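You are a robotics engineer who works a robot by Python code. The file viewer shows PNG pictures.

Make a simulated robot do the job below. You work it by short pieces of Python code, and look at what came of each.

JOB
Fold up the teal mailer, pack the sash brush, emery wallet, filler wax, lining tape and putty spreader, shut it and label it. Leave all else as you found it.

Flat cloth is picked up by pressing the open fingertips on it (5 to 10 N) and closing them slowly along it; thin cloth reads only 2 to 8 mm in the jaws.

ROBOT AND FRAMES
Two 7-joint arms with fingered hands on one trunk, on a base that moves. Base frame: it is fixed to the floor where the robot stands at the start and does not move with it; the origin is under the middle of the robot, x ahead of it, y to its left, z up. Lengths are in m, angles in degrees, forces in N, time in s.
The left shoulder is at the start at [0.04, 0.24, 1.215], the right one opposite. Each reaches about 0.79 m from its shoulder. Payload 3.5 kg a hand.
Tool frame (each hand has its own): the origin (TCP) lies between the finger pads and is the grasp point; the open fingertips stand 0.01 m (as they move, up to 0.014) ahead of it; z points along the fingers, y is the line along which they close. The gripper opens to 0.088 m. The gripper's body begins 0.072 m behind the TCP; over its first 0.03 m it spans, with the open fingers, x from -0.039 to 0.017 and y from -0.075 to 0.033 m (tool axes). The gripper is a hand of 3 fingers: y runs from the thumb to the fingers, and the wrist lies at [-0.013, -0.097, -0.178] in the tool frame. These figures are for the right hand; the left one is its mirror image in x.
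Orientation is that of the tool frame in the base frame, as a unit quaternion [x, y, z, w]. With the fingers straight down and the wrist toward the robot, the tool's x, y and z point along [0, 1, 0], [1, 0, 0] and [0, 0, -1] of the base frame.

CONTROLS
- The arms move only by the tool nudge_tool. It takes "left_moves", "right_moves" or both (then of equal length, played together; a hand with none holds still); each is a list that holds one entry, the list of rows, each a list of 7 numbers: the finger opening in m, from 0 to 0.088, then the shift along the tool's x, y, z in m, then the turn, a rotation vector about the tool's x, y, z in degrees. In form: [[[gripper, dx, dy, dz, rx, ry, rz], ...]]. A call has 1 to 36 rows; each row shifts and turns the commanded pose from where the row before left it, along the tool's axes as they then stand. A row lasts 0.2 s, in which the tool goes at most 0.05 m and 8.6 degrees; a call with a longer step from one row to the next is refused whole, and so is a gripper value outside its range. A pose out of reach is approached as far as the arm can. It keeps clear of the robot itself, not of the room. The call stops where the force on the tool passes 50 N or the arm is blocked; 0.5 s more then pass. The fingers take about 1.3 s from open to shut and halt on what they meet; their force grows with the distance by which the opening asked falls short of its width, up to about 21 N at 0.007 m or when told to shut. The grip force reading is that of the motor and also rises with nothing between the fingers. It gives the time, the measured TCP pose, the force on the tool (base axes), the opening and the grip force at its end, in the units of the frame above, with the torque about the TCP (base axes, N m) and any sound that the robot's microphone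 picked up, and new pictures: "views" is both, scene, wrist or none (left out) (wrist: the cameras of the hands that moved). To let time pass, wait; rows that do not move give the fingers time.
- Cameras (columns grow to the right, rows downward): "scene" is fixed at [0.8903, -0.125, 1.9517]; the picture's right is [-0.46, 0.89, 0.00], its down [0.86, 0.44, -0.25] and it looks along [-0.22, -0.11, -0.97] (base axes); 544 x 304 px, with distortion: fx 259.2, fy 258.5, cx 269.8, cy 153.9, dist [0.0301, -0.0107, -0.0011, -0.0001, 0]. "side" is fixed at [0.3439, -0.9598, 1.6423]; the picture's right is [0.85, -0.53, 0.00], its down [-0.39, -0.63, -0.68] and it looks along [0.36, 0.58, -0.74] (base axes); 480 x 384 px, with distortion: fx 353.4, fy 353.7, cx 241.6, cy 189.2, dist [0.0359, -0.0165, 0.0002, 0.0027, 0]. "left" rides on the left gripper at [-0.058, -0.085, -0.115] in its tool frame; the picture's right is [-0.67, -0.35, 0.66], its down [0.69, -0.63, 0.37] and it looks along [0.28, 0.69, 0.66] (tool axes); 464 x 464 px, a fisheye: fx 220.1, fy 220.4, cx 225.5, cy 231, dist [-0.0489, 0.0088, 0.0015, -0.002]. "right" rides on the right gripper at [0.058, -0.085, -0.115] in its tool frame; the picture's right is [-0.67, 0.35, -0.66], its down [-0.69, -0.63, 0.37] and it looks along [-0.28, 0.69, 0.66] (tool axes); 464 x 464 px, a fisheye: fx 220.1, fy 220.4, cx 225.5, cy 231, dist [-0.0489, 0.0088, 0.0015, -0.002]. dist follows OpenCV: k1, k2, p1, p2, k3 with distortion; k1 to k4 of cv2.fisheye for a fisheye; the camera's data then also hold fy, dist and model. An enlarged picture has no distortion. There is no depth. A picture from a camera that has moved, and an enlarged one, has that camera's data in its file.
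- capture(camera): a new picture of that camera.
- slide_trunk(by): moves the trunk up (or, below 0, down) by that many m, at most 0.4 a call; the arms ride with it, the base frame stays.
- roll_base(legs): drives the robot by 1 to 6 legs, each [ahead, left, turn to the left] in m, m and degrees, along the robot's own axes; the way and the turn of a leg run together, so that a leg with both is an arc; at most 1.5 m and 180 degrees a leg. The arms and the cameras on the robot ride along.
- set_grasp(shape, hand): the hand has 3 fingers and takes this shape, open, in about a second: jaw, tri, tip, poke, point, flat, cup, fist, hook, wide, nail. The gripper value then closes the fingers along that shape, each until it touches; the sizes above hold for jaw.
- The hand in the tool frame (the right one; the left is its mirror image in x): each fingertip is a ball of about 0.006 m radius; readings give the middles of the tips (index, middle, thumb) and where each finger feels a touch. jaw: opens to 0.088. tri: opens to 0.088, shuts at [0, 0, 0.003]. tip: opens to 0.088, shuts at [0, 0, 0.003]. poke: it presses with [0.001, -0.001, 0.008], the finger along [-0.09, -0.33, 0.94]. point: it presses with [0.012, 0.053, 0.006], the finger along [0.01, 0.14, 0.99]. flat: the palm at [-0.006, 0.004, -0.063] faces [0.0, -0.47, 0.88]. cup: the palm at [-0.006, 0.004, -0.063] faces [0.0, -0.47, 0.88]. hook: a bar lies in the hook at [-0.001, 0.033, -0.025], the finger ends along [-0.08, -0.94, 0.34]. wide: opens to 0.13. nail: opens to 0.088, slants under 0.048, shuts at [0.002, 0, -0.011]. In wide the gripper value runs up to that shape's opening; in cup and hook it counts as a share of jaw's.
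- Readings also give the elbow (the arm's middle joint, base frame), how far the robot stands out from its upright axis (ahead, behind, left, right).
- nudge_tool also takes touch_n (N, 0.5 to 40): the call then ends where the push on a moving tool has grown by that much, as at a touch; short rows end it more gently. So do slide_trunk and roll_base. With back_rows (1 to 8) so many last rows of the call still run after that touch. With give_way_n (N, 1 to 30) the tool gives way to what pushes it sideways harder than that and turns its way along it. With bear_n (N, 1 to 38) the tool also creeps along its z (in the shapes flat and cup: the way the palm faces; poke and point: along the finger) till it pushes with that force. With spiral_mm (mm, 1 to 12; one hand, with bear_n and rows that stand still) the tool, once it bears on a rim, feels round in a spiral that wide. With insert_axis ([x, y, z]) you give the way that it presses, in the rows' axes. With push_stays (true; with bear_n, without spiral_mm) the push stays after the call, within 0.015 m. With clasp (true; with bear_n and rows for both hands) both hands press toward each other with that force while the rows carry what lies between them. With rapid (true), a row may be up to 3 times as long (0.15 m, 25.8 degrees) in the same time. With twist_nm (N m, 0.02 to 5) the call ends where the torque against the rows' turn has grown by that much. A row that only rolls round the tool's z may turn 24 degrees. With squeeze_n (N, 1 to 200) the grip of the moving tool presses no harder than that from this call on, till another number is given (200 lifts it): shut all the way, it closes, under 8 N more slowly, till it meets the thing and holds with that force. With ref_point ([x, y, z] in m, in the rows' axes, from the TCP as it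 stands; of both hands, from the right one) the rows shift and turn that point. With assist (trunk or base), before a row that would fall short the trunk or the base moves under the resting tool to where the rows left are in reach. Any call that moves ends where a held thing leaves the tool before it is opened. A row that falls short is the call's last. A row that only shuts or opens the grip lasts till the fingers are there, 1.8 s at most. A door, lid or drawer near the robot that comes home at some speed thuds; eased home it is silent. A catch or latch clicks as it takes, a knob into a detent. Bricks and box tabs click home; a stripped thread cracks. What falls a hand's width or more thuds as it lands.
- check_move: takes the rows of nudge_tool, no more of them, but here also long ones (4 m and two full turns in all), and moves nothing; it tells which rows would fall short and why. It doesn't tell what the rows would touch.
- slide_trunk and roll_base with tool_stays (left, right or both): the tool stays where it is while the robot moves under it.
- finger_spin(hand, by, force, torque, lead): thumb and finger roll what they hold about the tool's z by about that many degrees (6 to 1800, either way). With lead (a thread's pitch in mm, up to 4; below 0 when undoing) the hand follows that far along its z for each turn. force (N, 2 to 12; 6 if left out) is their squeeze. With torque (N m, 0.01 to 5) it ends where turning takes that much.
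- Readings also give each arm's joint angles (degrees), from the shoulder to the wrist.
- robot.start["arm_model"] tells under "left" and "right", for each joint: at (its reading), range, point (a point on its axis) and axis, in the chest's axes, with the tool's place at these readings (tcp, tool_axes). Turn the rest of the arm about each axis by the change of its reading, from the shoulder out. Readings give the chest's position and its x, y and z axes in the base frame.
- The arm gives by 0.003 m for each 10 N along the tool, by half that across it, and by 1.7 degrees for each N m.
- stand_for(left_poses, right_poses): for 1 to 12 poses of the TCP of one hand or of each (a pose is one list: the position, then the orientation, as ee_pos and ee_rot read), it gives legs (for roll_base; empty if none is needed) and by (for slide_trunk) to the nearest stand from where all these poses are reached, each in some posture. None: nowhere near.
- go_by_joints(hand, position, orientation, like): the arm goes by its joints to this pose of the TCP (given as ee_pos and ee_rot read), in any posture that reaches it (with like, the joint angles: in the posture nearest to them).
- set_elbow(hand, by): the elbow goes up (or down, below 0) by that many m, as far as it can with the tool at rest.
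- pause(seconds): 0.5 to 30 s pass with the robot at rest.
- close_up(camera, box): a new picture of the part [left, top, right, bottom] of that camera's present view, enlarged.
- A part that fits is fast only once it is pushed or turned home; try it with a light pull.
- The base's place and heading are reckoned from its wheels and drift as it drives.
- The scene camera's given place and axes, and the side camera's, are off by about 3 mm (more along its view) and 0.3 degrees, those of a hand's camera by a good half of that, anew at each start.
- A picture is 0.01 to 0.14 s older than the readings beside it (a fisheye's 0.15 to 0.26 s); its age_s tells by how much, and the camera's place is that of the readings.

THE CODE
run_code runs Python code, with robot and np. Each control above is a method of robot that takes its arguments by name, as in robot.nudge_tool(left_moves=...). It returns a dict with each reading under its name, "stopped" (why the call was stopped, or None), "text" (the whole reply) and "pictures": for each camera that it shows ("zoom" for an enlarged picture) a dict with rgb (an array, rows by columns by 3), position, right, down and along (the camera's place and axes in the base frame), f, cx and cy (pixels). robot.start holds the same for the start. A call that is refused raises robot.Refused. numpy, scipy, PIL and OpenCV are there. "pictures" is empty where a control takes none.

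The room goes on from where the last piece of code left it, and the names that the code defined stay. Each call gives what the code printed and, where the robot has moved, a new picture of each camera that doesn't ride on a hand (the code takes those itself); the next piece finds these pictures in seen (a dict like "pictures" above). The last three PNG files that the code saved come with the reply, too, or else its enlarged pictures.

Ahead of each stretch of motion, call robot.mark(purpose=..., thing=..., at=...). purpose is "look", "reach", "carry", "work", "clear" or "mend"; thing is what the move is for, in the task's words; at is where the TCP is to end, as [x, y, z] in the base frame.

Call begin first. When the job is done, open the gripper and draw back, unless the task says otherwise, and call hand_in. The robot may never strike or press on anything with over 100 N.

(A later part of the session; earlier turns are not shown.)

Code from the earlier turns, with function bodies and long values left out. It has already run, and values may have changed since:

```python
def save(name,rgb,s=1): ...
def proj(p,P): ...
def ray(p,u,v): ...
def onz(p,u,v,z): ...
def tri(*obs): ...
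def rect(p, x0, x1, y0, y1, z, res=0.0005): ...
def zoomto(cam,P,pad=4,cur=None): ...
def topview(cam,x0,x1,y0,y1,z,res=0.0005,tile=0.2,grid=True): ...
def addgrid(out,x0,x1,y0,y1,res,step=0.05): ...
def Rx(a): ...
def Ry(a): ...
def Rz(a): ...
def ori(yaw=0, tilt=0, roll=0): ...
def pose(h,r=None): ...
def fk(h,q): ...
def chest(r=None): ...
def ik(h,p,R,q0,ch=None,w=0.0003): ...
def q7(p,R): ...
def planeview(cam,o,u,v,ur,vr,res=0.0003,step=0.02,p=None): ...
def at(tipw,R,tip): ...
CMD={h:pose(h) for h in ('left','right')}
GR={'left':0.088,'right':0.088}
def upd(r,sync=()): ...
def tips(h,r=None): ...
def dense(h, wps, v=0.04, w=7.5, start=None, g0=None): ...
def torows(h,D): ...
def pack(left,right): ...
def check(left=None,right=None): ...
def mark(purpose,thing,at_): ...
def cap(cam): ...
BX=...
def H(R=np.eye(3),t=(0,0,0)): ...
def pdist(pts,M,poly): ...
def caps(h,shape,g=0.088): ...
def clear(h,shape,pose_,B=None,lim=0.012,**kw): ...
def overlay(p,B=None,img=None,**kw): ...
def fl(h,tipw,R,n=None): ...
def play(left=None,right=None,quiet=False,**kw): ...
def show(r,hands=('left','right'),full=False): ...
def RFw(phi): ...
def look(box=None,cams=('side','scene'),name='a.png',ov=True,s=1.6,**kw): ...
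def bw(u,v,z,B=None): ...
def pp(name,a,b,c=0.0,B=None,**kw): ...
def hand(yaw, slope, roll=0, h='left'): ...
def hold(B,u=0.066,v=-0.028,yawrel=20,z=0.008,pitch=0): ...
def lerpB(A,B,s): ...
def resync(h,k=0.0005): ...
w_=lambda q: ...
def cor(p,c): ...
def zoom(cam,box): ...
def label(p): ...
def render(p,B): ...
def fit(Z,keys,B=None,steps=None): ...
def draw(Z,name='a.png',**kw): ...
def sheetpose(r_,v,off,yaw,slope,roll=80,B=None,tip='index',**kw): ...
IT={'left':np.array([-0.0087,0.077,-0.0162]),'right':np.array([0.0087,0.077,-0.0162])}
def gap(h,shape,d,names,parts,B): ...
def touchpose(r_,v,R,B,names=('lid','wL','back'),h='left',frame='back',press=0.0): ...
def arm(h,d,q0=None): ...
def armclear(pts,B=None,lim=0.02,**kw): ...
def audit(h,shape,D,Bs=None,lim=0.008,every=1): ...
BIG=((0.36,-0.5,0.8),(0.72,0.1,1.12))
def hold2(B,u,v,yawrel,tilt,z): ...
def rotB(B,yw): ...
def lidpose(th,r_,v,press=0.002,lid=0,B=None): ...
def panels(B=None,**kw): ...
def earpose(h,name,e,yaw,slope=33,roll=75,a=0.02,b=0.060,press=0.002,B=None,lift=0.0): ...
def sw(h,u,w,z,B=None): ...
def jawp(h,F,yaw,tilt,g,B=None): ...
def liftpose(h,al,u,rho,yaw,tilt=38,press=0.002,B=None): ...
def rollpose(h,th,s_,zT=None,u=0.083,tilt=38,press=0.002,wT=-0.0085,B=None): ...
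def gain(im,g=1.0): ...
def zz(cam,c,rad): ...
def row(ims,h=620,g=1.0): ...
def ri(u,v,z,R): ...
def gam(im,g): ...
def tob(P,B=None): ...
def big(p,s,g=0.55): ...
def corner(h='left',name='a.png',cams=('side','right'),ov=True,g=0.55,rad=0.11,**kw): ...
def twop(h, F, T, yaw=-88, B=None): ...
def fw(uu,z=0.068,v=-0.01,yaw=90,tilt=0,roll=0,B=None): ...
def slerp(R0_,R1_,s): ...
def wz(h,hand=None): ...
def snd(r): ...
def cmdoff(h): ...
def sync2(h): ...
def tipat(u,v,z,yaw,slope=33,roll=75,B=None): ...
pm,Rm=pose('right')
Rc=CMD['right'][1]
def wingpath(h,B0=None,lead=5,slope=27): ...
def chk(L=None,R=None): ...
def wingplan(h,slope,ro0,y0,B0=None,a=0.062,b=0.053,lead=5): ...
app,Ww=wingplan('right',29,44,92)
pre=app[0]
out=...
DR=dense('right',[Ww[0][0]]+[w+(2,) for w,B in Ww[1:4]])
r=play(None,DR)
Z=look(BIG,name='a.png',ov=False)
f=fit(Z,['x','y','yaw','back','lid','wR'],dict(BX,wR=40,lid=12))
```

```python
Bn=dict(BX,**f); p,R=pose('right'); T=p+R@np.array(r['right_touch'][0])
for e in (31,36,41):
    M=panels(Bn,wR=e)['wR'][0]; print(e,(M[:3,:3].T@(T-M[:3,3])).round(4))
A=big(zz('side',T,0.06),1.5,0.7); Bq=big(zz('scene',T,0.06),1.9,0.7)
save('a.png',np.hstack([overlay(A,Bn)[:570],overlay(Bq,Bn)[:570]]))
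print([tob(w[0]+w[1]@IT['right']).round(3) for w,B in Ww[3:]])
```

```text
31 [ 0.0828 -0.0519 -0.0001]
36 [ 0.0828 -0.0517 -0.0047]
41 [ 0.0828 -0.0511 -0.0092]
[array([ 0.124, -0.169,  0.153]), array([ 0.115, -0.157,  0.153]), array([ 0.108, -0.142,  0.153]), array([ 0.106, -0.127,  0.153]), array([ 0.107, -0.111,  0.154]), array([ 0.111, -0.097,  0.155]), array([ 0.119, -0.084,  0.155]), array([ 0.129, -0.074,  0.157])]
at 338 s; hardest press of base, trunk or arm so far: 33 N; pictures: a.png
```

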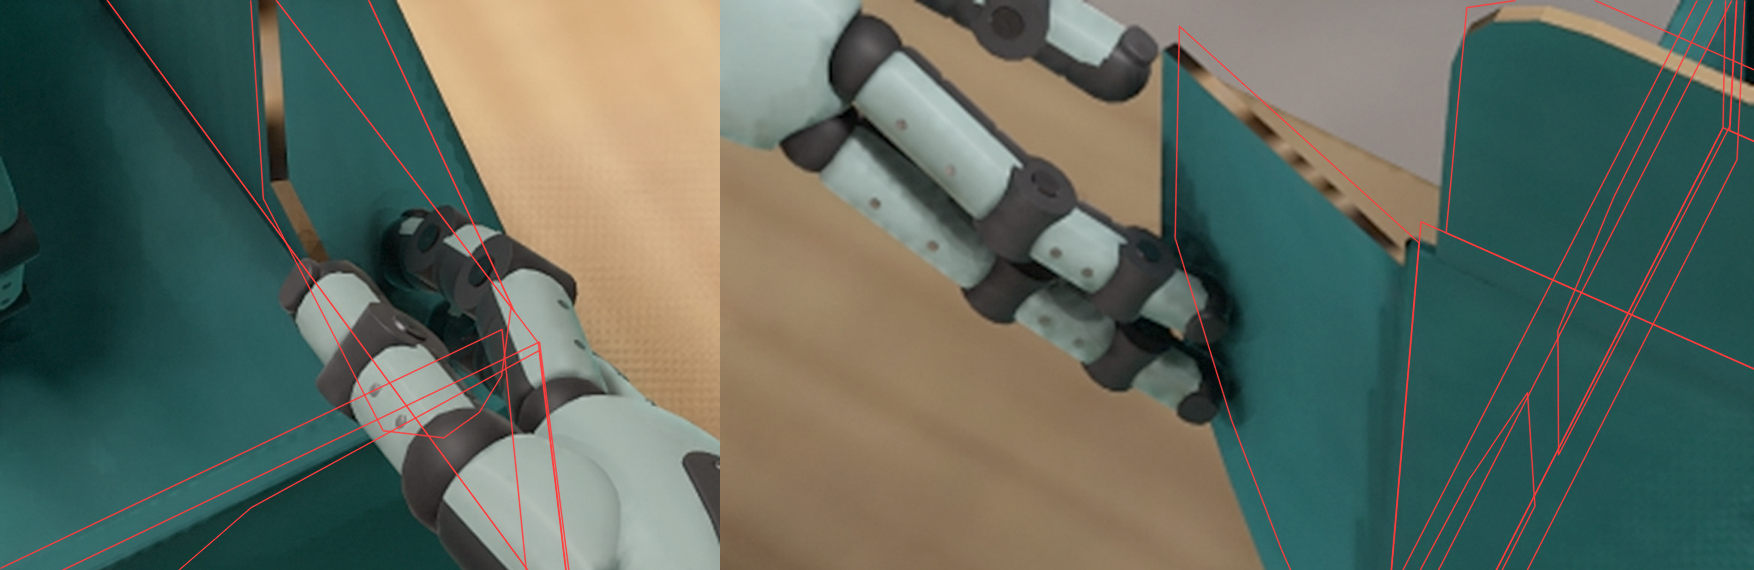

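```python
BX.update(x=0.4098,y=-0.2283,yaw=2.0,back=88.5,lid=10.5)
app,Ww=wingplan('right',29,44,92,lead=4)
DR=dense('right',[w+(2,) for w,B in Ww[4:]])
r=play(None,DR); show(r,('left',))
Z=look(BIG,name='a.png',ov=False)
f=fit(Z,['x','y','yaw','back','lid','wR'],dict(BX,wR=148)); draw(Z,'a.png',**f)
```

```text
t 342.1 stopped: None
  right [ 0.4641 -0.3259  0.9544] err [ 0.0006  0.0004 -0.0007] 0.3 F [-1.4, -1.0, -0.2] T [-0.01, 0.02, -0.02] gap 0.0 gf 0.0 q [ 36  65 -24 127 114 -60  63]
  + left_still pressing with : 21
  + left_touch : [None, None, [-0.0028, -0.0102, 0.0095]]
  + right_touch : [None, [-0.0043, 0.0928, -0.0108], None]
  + hardest press of base, trunk or arm so far : 33 N
t 342.1 stopped: None
  left [ 0.5121 -0.2171  0.814 ] err [-0.0005  0.      0.0096] 0.2 F [0.3, 0.5, 21.3] T [0.17, 0.08, 0.0] gap 0.0042 gf 0.2 q [ 106   45 -120  107   -3    6   86]
  + left_still pressing with : 21
  + left_touch : [None, None, [-0.0028, -0.0102, 0.0095]]
  + right_touch : [None, [-0.0043, 0.0928, -0.0108], None]
  + hardest press of base, trunk or arm so far : 33 N
fit {'x': 0.4087, 'y': -0.2307, 'yaw': 2.1, 'back': 88.5, 'lid': 5.3, 'wR': 148.0} 9746 5130
at 342 s; hardest press of base, trunk or arm so far: 33 N; pictures: scene, side, a.png
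```

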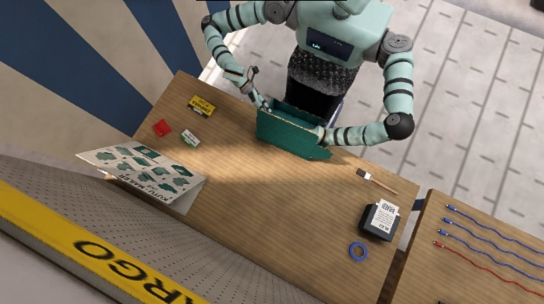

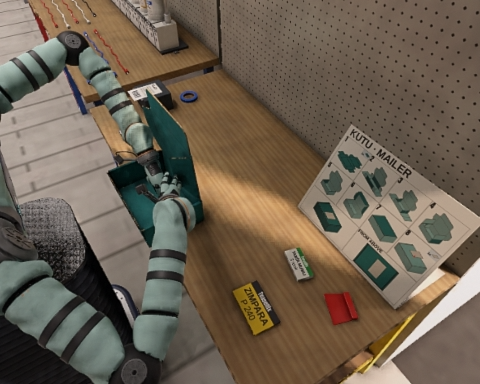

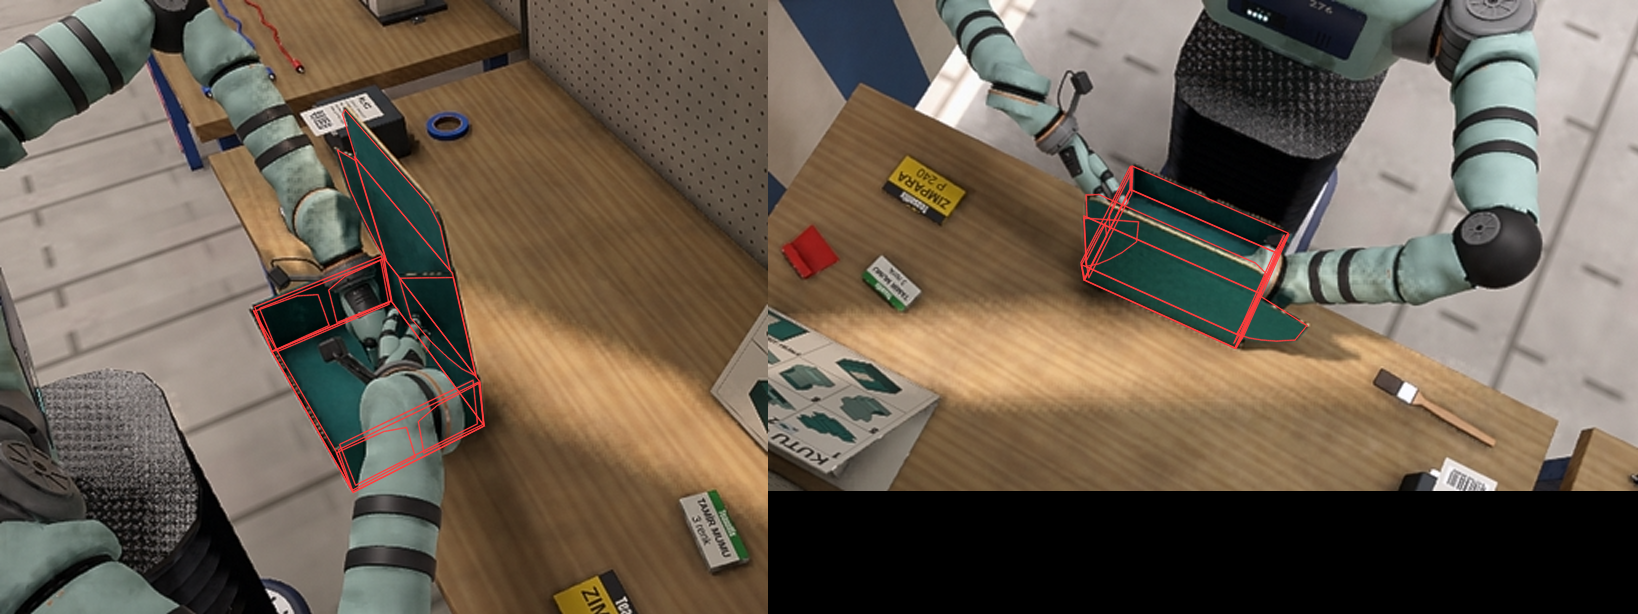

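```python
BX.update(x=0.4098,y=-0.229,yaw=2.0,back=88.3,lid=7,wR=82)
sync2('left'); pl,Rl=pose('left'); Rlc=CMD['left'][1]
appL,WwL=wingplan('left',29,44,94); preL=appL[0]
DL=dense('left',[(CMD['left'][0],Rlc,0.003,3),(pl+np.array([0,0,0.004]),Rlc,0.003,1),(bw(0.085,0.03,0.10),slerp(Rlc,preL[1],0.08),0.003),(bw(0.075,0.11,0.135),slerp(Rlc,preL[1],0.3),0.02),(bw(0.09,0.2,0.14),slerp(Rlc,preL[1],0.6),0.04),preL],v=0.045,w=8)
audit('left','jaw',DL[3:],lim=0.01)
DR=dense('right',[tipat(0.118,-0.108,0.137,68,slope=29,roll=68),tipat(0.108,-0.15,0.139,72,slope=29,roll=62),tipat(0.07,-0.158,0.145,68,slope=32,roll=45)],v=0.03,w=8)
audit('right','flat',DR,lim=0.01)
RHr=ori(42,0); phr=bw(0.095,0.0,0.0095)
DR2=dense('right',[(bw(0.04,-0.11,0.135),slerp(DR[-1][1],RHr,0.6),0.04),(bw(0.07,-0.02,0.10),RHr,0.01),(phr+np.array([0,0,0.004]),RHr,0.003)],start=DR[-1][:2],g0=0.088,v=0.045,w=8)
audit('right','jaw',[DR[-1]]+DR2,lim=0.012)
print(chk(DL+dense('left',appL[1:]+[w for w,B in WwL],start=preL[:2],w=8),None)); print(chk(None,DR+DR2))
audit('left','flat',appL+[w for w,B in WwL],[BX]*3+[B for w,B in WwL],lim=0.008)
```

```text
0 ['wrist-lid 10', 'wrist-wL 9', 'index-floor 6', 'index-TABLE 8', 'middle-floor 5', 'middle-TABLE 7', 'thumb-floor 4', 'thumb-TABLE 6'] ['arm-lid 11', 'arm-wL 10'] [ 107   45 -120  107   -3    6   86] 0.0 elb [0.45 0.1  1.18]
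1 [] ['arm-lid 15', 'arm-wL 12'] [ 112   48 -121  110   -2    8   88] 0.0 elb [0.44 0.11 1.2 ]
2 [] ['arm-lid 18', 'arm-wL 13'] [ 117   51 -123  114   -1   10   89] 0.0 elb [0.43 0.12 1.23]
3 [] [] [ 122   53 -125  117   -1   13   91] 0.0 elb [0.41 0.12 1.25]
4 [] [] [ 126   60 -129  118   -3   21   90] 0.0 elb [0.39 0.15 1.27]
5 [] [] [ 130   67 -135  119   -6   30   90] 0.0 elb [0.36 0.18 1.28]
6 [] [] [ 130   70 -138  116   -8   38   89] 0.0 elb [0.35 0.19 1.28]
7 [] [] [ 130   72 -140  112  -11   46   87] 0.0 elb [0.34 0.2  1.27]
8 [] [] [ 130   74 -142  108  -13   54   86] 0.0 elb [0.34 0.21 1.27]
9 [] [] [ 127   75 -143  100  -16   65   84] 0.0 elb [0.34 0.22 1.26]
10 [] [] [ 123   74 -144   91  -18   75   82] 0.0 elb [0.35 0.22 1.25]
11 [] [] [ 119   72 -144   82  -20   86   79] 0.0 elb [0.36 0.21 1.24]
0 ['index-wR -7', 'middle-wR -7', 'thumb-wR 7'] [] [ 32  67 -20 126 122 -63  56] 0.0 elb [ 0.27 -0.72  1.  ]
1 ['index-wR -7', 'middle-wR -6', 'thumb-wR 6'] [] [ 29  68 -17 124 129 -67  50] 0.0 elb [ 0.26 -0.73  1.01]
2 ['index-wR -7', 'middle-wR -7'] [] [ 26  70 -13 122 135 -72  43] 0.0 elb [ 0.25 -0.73  1.01]
3 ['index-wR 9'] [] [ 23  71 -10 119 141 -77  36] 0.0 elb [ 0.24 -0.74  1.01]
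4 [] [] [ 18  73  -5 125 137 -77  33] 0.0 elb [ 0.22 -0.75  1.02]
5 [] [] [ 12  74   2 130 133 -76  30] 0.0 elb [ 0.2  -0.75  1.02]
0 [] [] [ 12  71   3 130 133 -80  32] 0.0 elb [ 0.2  -0.75  1.01]
1 [] [] [ 23  69  -6 134 120 -79  42] 0.0 elb [ 0.24 -0.74  1.01]
2 [] [] [ 34  65 -15 137 109 -83  53] 0.0 elb [ 0.28 -0.72  1.  ]
3 ['palm-wR 11'] [] [ 45  59 -25 138 100 -90  63] 0.0 elb [ 0.32 -0.69  1.  ]
4 [] [] [ 51  53 -33 137  92 -96  69] 0.0 elb [ 0.35 -0.66  0.99]
5 [] [] [  56   46  -41  135   85 -102   75] 0.0 elb [ 0.38 -0.62  0.98]
6 [] [] [  60   39  -47  131   79 -107   79] 0.0 elb [ 0.4  -0.59  0.97]
7 [] [] [  57   37  -49  128   72 -103   74] 0.0 elb [ 0.39 -0.58  0.96]
8 [] [] [ 54  35 -51 124  66 -98  69] 0.0 elb [ 0.38 -0.58  0.94]
9 ['index-floor 5', 'index-TABLE 6', 'middle-floor 4', 'middle-TABLE 5', 'thumb-floor 5', 'thumb-TABLE 7'] [] [ 51  33 -53 119  61 -93  65] 0.0 elb [ 0.37 -0.57  0.93]
every row is in reach
every row is in reach
0 [] [] [ 115   75 -137   82  -25   86   83] 0.0 elb [0.35 0.22 1.23]
1 [] [] [ 113   70 -135   76  -23   88   83] 0.0 elb [0.37 0.21 1.22]
2 ['index-wL 6', 'thumb-wL 8'] [] [ 115   68 -134   80  -20   82   87] 0.0 elb [0.38 0.2  1.22]
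3 ['index-wL -2'] [] [ 115   70 -134   83  -20   80   88] 0.0 elb [0.37 0.2  1.23]
4 ['index-wL -3'] [] [ 118   73 -137   90  -19   76   94] 0.0 elb [0.35 0.22 1.23]
5 ['index-wL -2', 'middle-wL 6'] [] [ 120   76 -139   95  -18   73   99] 0.0 elb [0.34 0.22 1.24]
6 ['index-wL -3', 'middle-wL 3'] [] [ 122   78 -142  101  -15   68  105] 0.0 elb [0.33 0.23 1.24]
7 ['index-wL -3', 'middle-wL 1'] [] [ 124   79 -143  107  -12   63  112] 0.0 elb [0.33 0.23 1.25]
8 ['index-wL -3', 'middle-wL -1'] [] [ 126   80 -145  112   -7   56  118] 0.0 elb [0.32 0.23 1.25]
9 ['index-wL -2', 'middle-wL -2'] [] [ 127   81 -144  117   -3   48  122] 0.0 elb [0.32 0.24 1.25]
10 ['index-wL -2', 'middle-wL -3'] [] [ 127   81 -143  121    2   39  125] 0.0 elb [0.32 0.24 1.25]
11 ['index-wL -0', 'middle-wL -3'] [] [ 126   81 -140  126    9   29  127] 0.0 elb [0.32 0.24 1.25]
12 ['index-wL 1', 'middle-wL -3'] [] [ 123   81 -135  129   16   20  129] 0.0 elb [0.32 0.24 1.25]
13 ['index-wL 3', 'middle-wL -3'] [] [ 118   81 -128  131   22   10  132] 0.0 elb [0.32 0.24 1.24]
at 342 s; hardest press of base, trunk or arm so far: 33 N; pictures: scene, side
```

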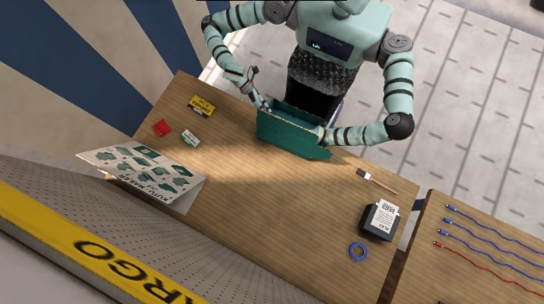

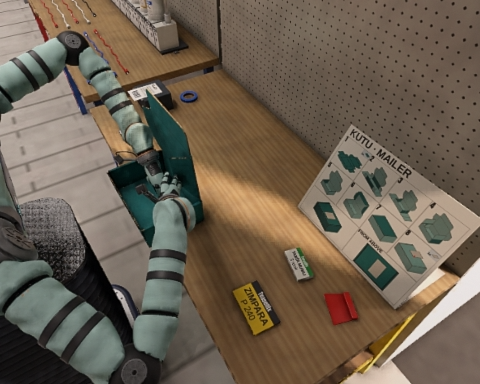

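```python
mark('reach','mailer: left wing of the lid; floor (right hand holds)',appL[-1][0])
r=play(DL,DR,quiet=True); print(r['stopped'],snd(r))
upd(robot.set_grasp(shape='jaw',hand='right')); r=upd(robot.set_grasp(shape='flat',hand='left')); GR['left']=GR['right']=0.088
Z=look(BIG,name='a.png',ov=False)
f=fit(Z,['x','y','yaw','back','lid','wR'],dict(BX)); draw(Z,'a.png',**f); show(r)
```

```text
None []
fit {'x': 0.4099, 'y': -0.2291, 'yaw': 2.4, 'back': 88.0, 'lid': 6.9, 'wR': 79.7} 3723 3440
t 348.3 stopped: None
  left [0.527  0.0711 0.9407] err [ 0.0004 -0.001   0.0002] 0.3 F [0.1, 0.5, -0.7] T [0.02, 0.03, -0.03] gap 0.0804 gf 0.1 q [ 107   79 -123   83  -34   86   90]
  right [ 0.4132 -0.4334  0.9449] err [ 0.002  -0.0006 -0.001 ] 0.2 F [0.1, 0.7, 0.2] T [0.0, 0.0, 0.02] gap 0.0878 gf 0.0 q [ 12  76   0 130 134 -73  28]
  + hardest press of base, trunk or arm so far : 33 N
at 348 s; hardest press of base, trunk or arm so far: 33 N; pictures: scene, side, a.png
```

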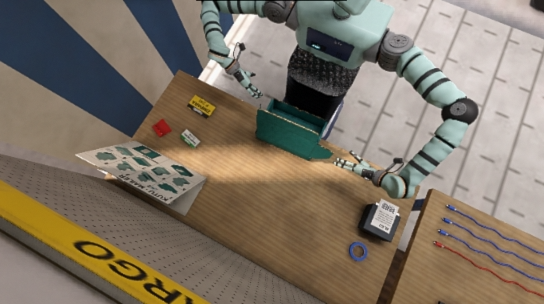

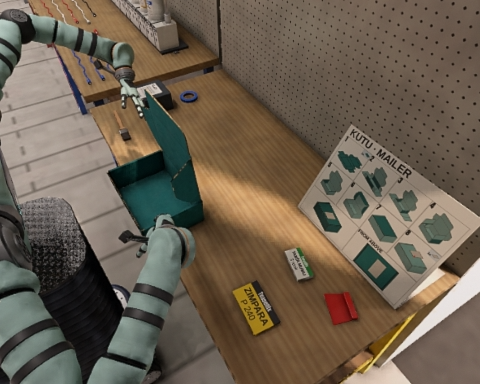

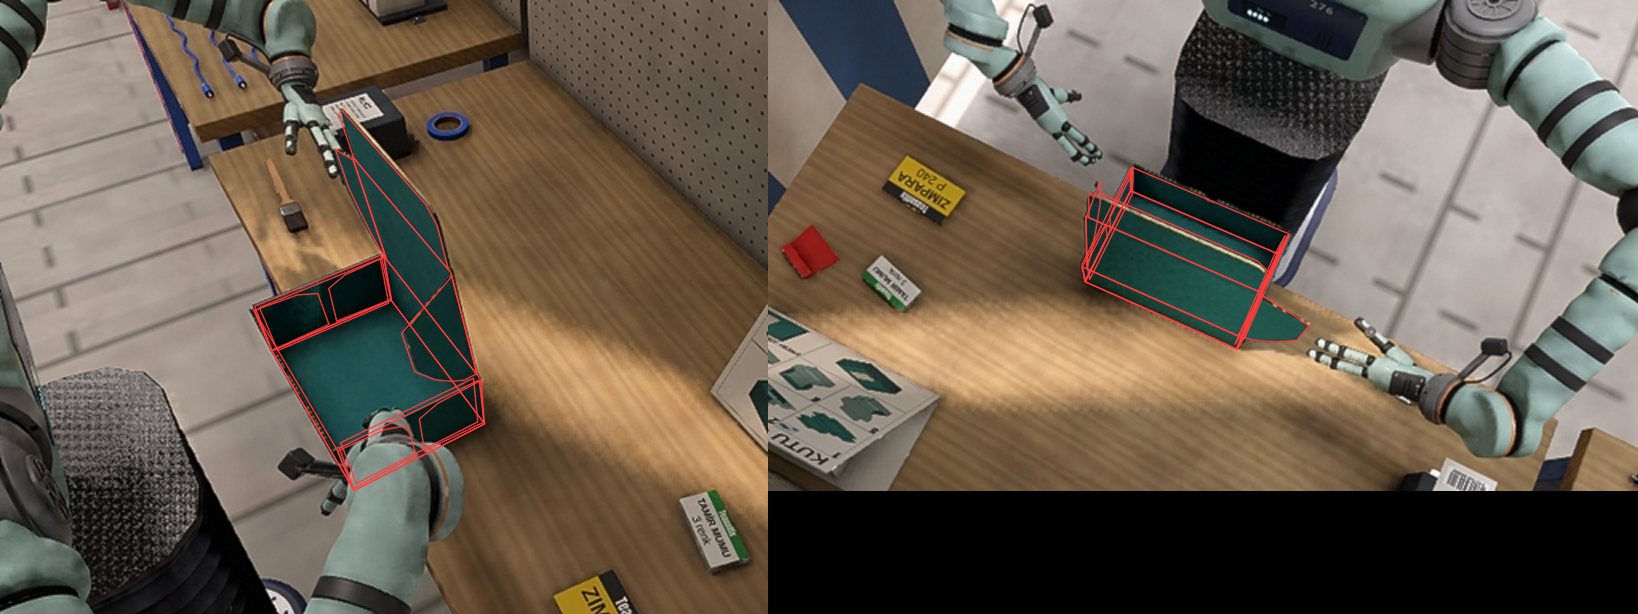

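```python
BX.update(x=0.4099,y=-0.229,yaw=2.3,back=88,lid=7,wR=80)
appL,WwL=wingplan('left',29,44,94,B0=dict(BX),lead=7)
phr=bw(0.095,0.005,0.0095)
DR2=dense('right',[(bw(0.035,-0.11,0.135),slerp(CMD['right'][1],RHr,0.6),0.04),(bw(0.068,-0.015,0.10),RHr,0.01),(phr+np.array([0,0,0.012]),RHr,0.003),(phr,RHr,0.003)],v=0.045,w=8)
DL=dense('left',[appL[1]+(4,),appL[2]+(4,)])
print([clear('right','jaw',d,lim=0.006) for d in DR2[:-1]])
r=play(DL,DR2,quiet=True); print(r['stopped'])
r=play(None,[(phr,RHr,0.003)]*4,bear_n=21,push_stays=True); show(r,('left',))
Z=look(BIG,name='a.png')
```

```text
[[], [], [], [], [], [], [], []]
None
t 352.4 stopped: None
  right [ 0.5065 -0.2184  0.8132] err [ 0.0019  0.0018 -0.0008] 0.3 F [1.6, -1.1, 20.4] T [0.01, 0.08, 0.0] gap 0.0041 gf 0.0 q [ 56  35 -59 119  60 -88  69]
  + left_mean force : [-0.16, 0.14, 0.24]
  + right_mean force : [1.3, -0.83, 17.01]
  + right_still pressing with : 21
  + right_touch : [[0.0084, 0.0083, 0.0098], [-0.0064, 0.0041, 0.0112], [0.0034, -0.0109, 0.0105]]
  + hardest press of base, trunk or arm so far : 33 N
t 352.4 stopped: None
  left [0.5495 0.0245 0.9404] err [-0.0013 -0.0012  0.    ] 0.2 F [-0.4, 0.5, -0.8] T [0.03, 0.0, 0.02] gap 0.0804 gf 0.0 q [ 107   73 -120   82  -30   82   95]
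  + left_mean force : [-0.16, 0.14, 0.24]
  + right_mean force : [1.3, -0.83, 17.01]
  + right_still pressing with : 21
  + right_touch : [[0.0084, 0.0083, 0.0098], [-0.0064, 0.0041, 0.0112], [0.0034, -0.0109, 0.0105]]
  + hardest press of base, trunk or arm so far : 33 N
at 352 s; hardest press of base, trunk or arm so far: 33 N; pictures: scene, side, a.png
```

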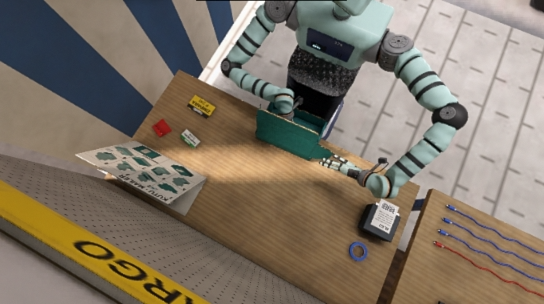

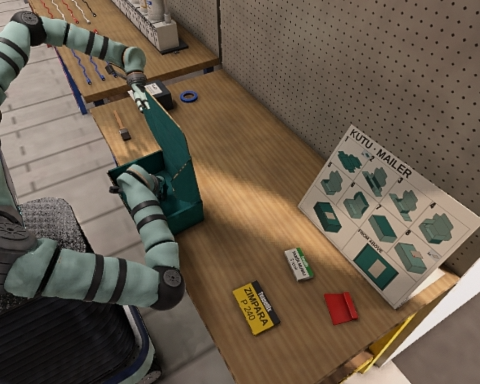

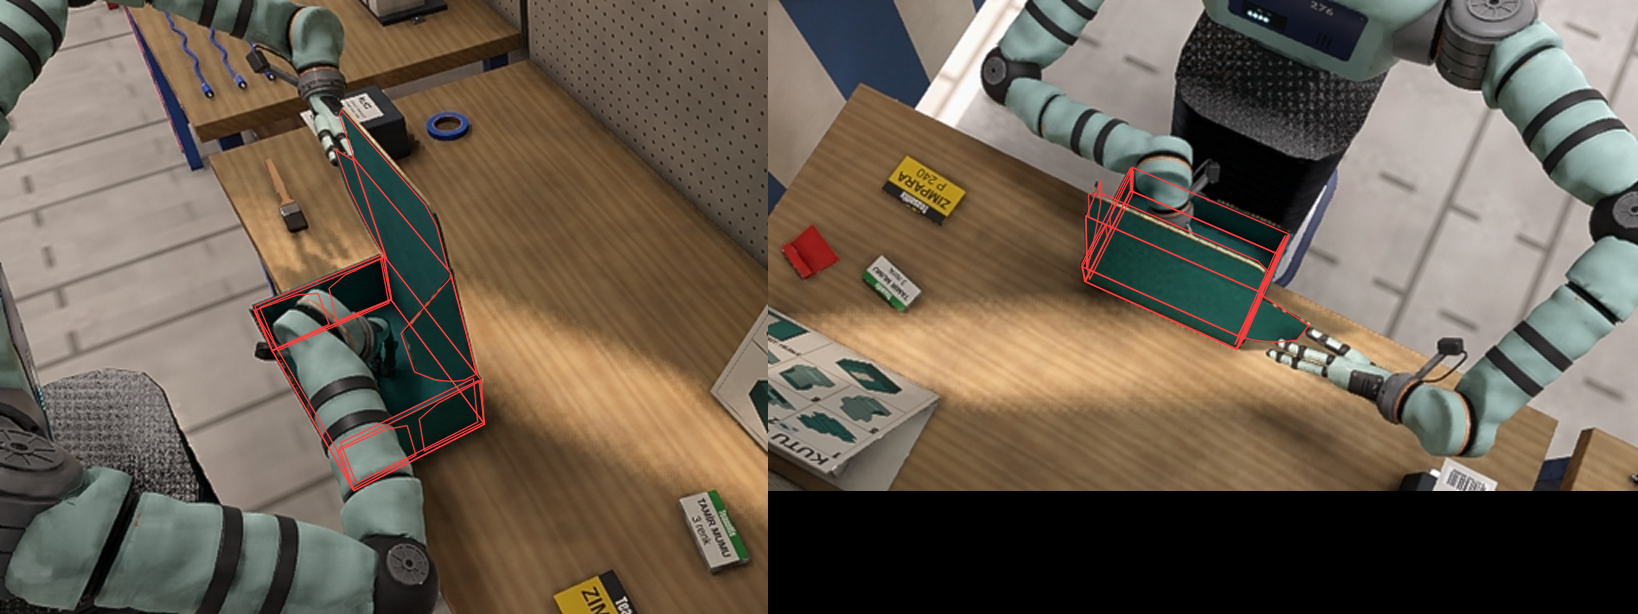

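```python
DL=dense('left',[WwL[0][0]]+[w+(2,) for w,B in WwL[1:4]])
mark('work','mailer: left wing of the lid',WwL[-1][0][0])
r=play(DL); show(r,('right',))
Z=look(BIG,name='a.png',ov=False)
f=fit(Z,['x','y','yaw','back','lid','wL'],dict(BX,wL=30,lid=14)); draw(Z,'a.png',**f)
Bn=dict(BX,**f); p,R=pose('left'); M=panels(Bn)['wL'][0]
for t in r['left_touch']:
    if t: print((M[:3,:3].T@(p+R@np.array(t)-M[:3,3])).round(4))
```

```text
t 354.3 stopped: None
  left [0.4758 0.0033 0.9452] err [-0.0005 -0.0013 -0.0007] 0.6 F [1.5, 2.6, 0.0] T [-0.04, 0.0, 0.28] gap 0.0804 gf 0.1 q [ 112   85 -124  104  -27   67  117]
  + left_touch : [[-0.0096, 0.0812, -0.0174], None, None]
  + right_still pressing with : 21
  + right_touch : [[0.0065, 0.005, 0.0078], [-0.0052, 0.0032, 0.0084], [0.0032, -0.0049, 0.0073]]
  + hardest press of base, trunk or arm so far : 33 N
t 354.3 stopped: None
  right [ 0.5048 -0.2169  0.8115] err [0.0002 0.0033 0.0085] 0.5 F [0.9, 1.5, 22.6] T [0.14, 0.03, -0.05] gap 0.0029 gf 3.3 q [ 57  35 -59 119  60 -88  70]
  + left_touch : [[-0.0096, 0.0812, -0.0174], None, None]
  + right_still pressing with : 21
  + right_touch : [[0.0065, 0.005, 0.0078], [-0.0052, 0.0032, 0.0084], [0.0032, -0.0049, 0.0073]]
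  + hardest press of base, trunk or arm so far : 33 N
fit {'x': 0.4103, 'y': -0.2283, 'yaw': 1.3, 'back': 93.0, 'lid': 13.9, 'wL': 29.5} 10966 4046
[ 0.0833  0.0499 -0.0023]
at 354 s; hardest press of base, trunk or arm so far: 33 N; pictures: scene, side, a.png
```

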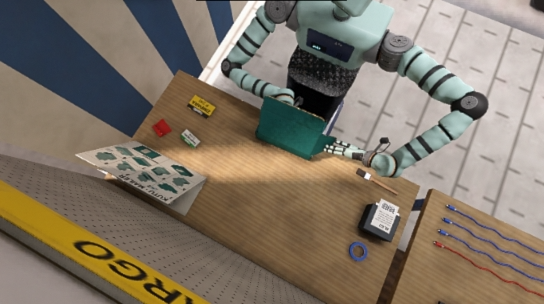

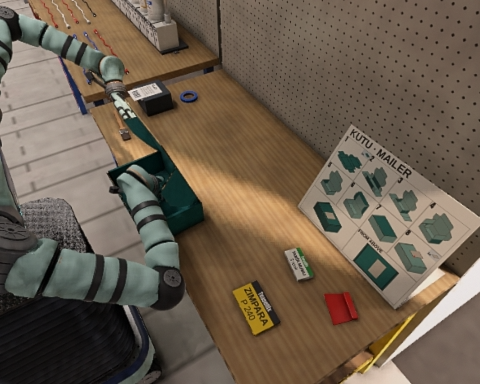

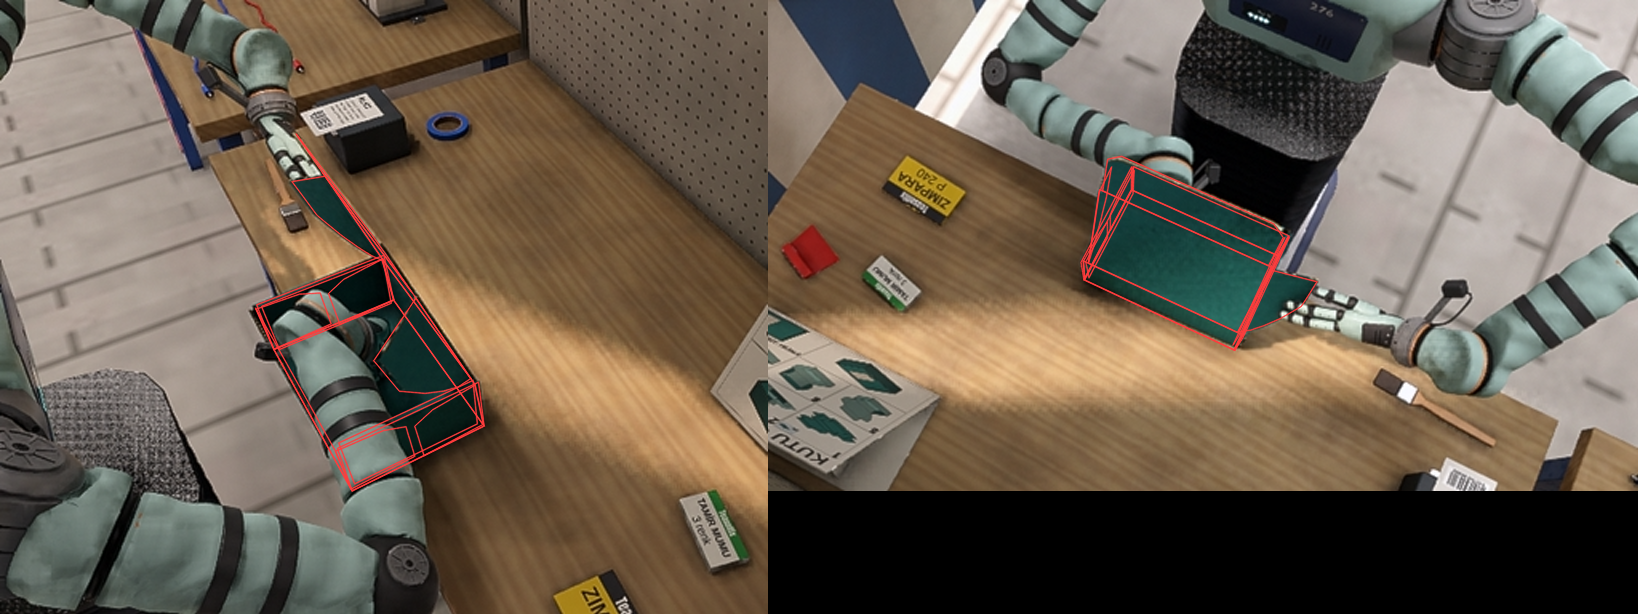

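```python
BX.update(x=0.4103,y=-0.2283,yaw=1.5)
WwL2=[]
for e,y,ro,ld in [(45,91,58,12),(60,88,63,11),(75,85,68,9),(90,81,68,7),(105,77,68,5),(120,72,68,3),(135,67,68,1),(152,62,68,-1.5)]:
    WwL2.append(earpose('left','wL',e,-y,slope=29,roll=ro,a=0.062,b=0.053,B=dict(BX,lid=7+ld)))
DL=dense('left',[w+(2,) for w,B in WwL2]); print(chk(DL,None)); print([clear('left','flat',w,B,lim=0.005) for w,B in WwL2])
r=play(DL); show(r,('right',))
Z=look(BIG,name='a.png',ov=False)
f=fit(Z,['x','y','yaw','back','lid','wL','wR'],dict(BX,wL=148)); draw(Z,'a.png',**f)
```

```text
every row is in reach
[['index-wL -3', 'middle-wL 1'], ['index-wL -2', 'middle-wL 0'], ['index-wL -2', 'middle-wL -1'], ['index-wL -2', 'middle-wL -2'], ['index-wL -2', 'middle-wL -3'], ['index-wL -1', 'middle-wL -3'], ['index-wL 1', 'middle-wL -3'], ['index-wL 3', 'middle-wL -3']]
t 358.7 stopped: None
  left [ 0.4657 -0.1291  0.9588] err [-0.0001 -0.001   0.    ] 0.3 F [-1.2, 0.2, 0.0] T [0.01, 0.01, -0.04] gap 0.0804 gf 0.0 q [ 115   83 -123  131   -1   11  155]
  + left_touch : [None, [0.0053, 0.0956, -0.0159], None]
  + right_still pressing with : 21
  + right_touch : [[0.0076, 0.0045, 0.0086], [-0.0062, 0.002, 0.0081], [0.0022, -0.0055, 0.0083]]
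  + hardest press of base, trunk or arm so far : 33 N
t 358.7 stopped: None
  right [ 0.5039 -0.2181  0.8122] err [-0.0007  0.0021  0.0092] 0.5 F [-0.9, 0.6, 21.5] T [0.1, 0.11, 0.02] gap 0.0037 gf 3.4 q [ 57  35 -59 119  60 -88  69]
  + left_touch : [None, [0.0053, 0.0956, -0.0159], None]
  + right_still pressing with : 21
  + right_touch : [[0.0076, 0.0045, 0.0086], [-0.0062, 0.002, 0.0081], [0.0022, -0.0055, 0.0083]]
  + hardest press of base, trunk or arm so far : 33 N
fit {'x': 0.4084, 'y': -0.228, 'yaw': 1.3, 'back': 87.9, 'lid': 7.0, 'wL': 163.1, 'wR': 78.9} 6132 5215
at 359 s; hardest press of base, trunk or arm so far: 33 N; pictures: scene, side, a.png
```

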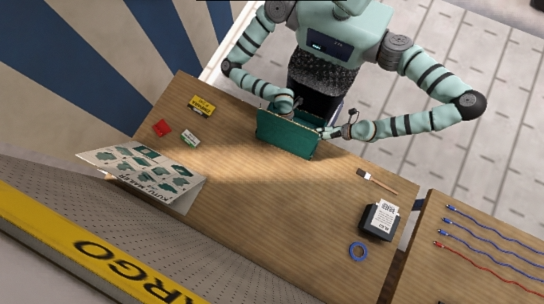

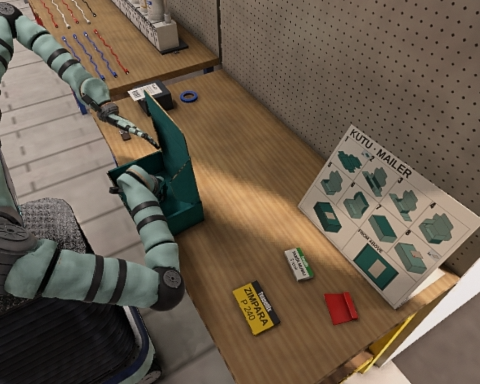

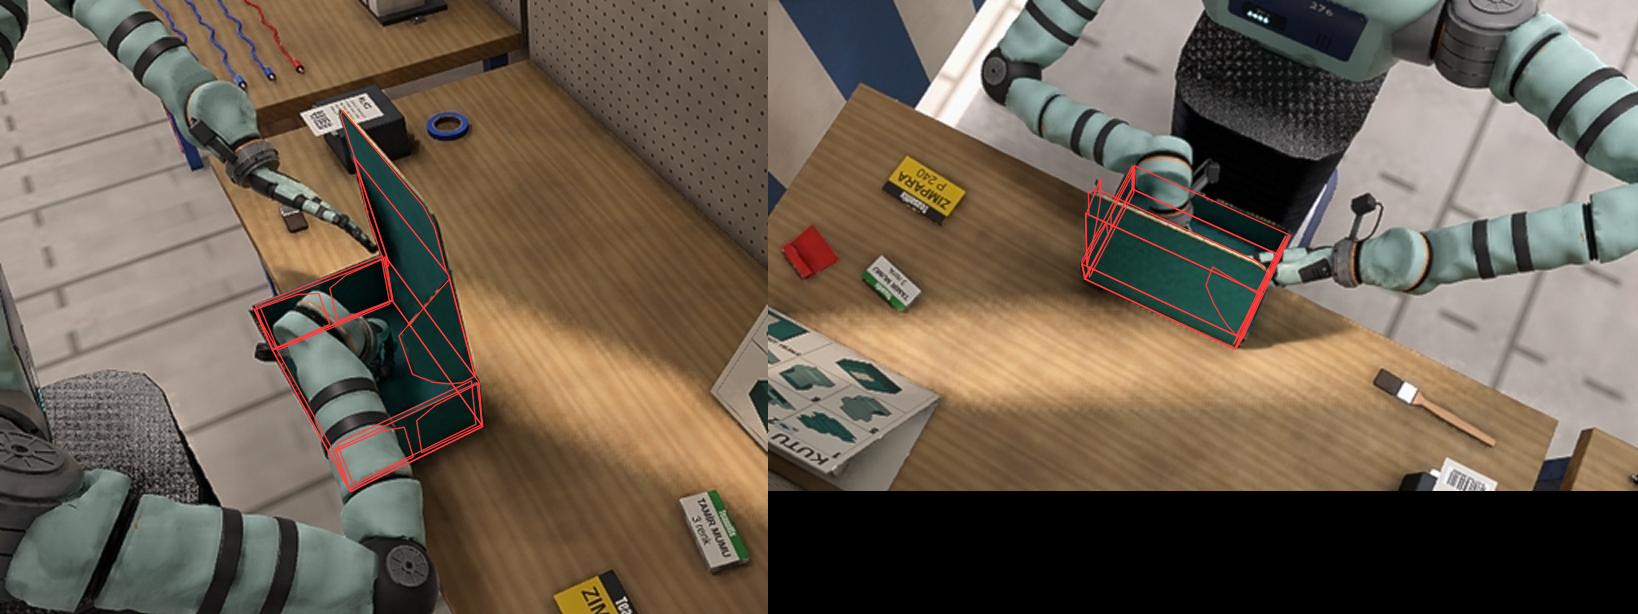

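```python
BX.update(x=0.409,y=-0.228,yaw=1.4,wL=84,wR=80)
IT_={'brush':((0.525,0.22,0.81),0.11),'tape':((0.831,0.251,0.81),0.055),'wallet':((0.573,-0.657,0.81),0.08),'wax':((0.735,-0.618,0.81),0.06),'spreader':((0.75,-0.765,0.81),0.06)}
PV={}
for n,(c,rad) in IT_.items():
    PV[n]=(big(zz('side',c,rad),1.3,0.8),big(zz('scene',c,rad),1.642,0.8))
def pair(n): 
    a,b=PV[n]; h=min(a['rgb'].shape[0],b['rgb'].shape[0]); return np.hstack([a['rgb'][:h],b['rgb'][:h]])
print([(n,PV[n][0]['rgb'].shape,PV[n][1]['rgb'].shape) for n in PV])
save('a.png',np.vstack([pair('brush'),pair('tape')])); save('b.png',np.vstack([pair('wallet'),pair('wax')])); save('c.png',pair('spreader'))
```

```text
[('brush', (499, 624, 3), (504, 893, 3)), ('tape', (499, 624, 3), (504, 893, 3)), ('wallet', (499, 624, 3), (504, 893, 3)), ('wax', (499, 624, 3), (504, 893, 3)), ('spreader', (499, 624, 3), (504, 893, 3))]
at 359 s; hardest press of base, trunk or arm so far: 33 N; pictures: a.png, b.png, c.png
```

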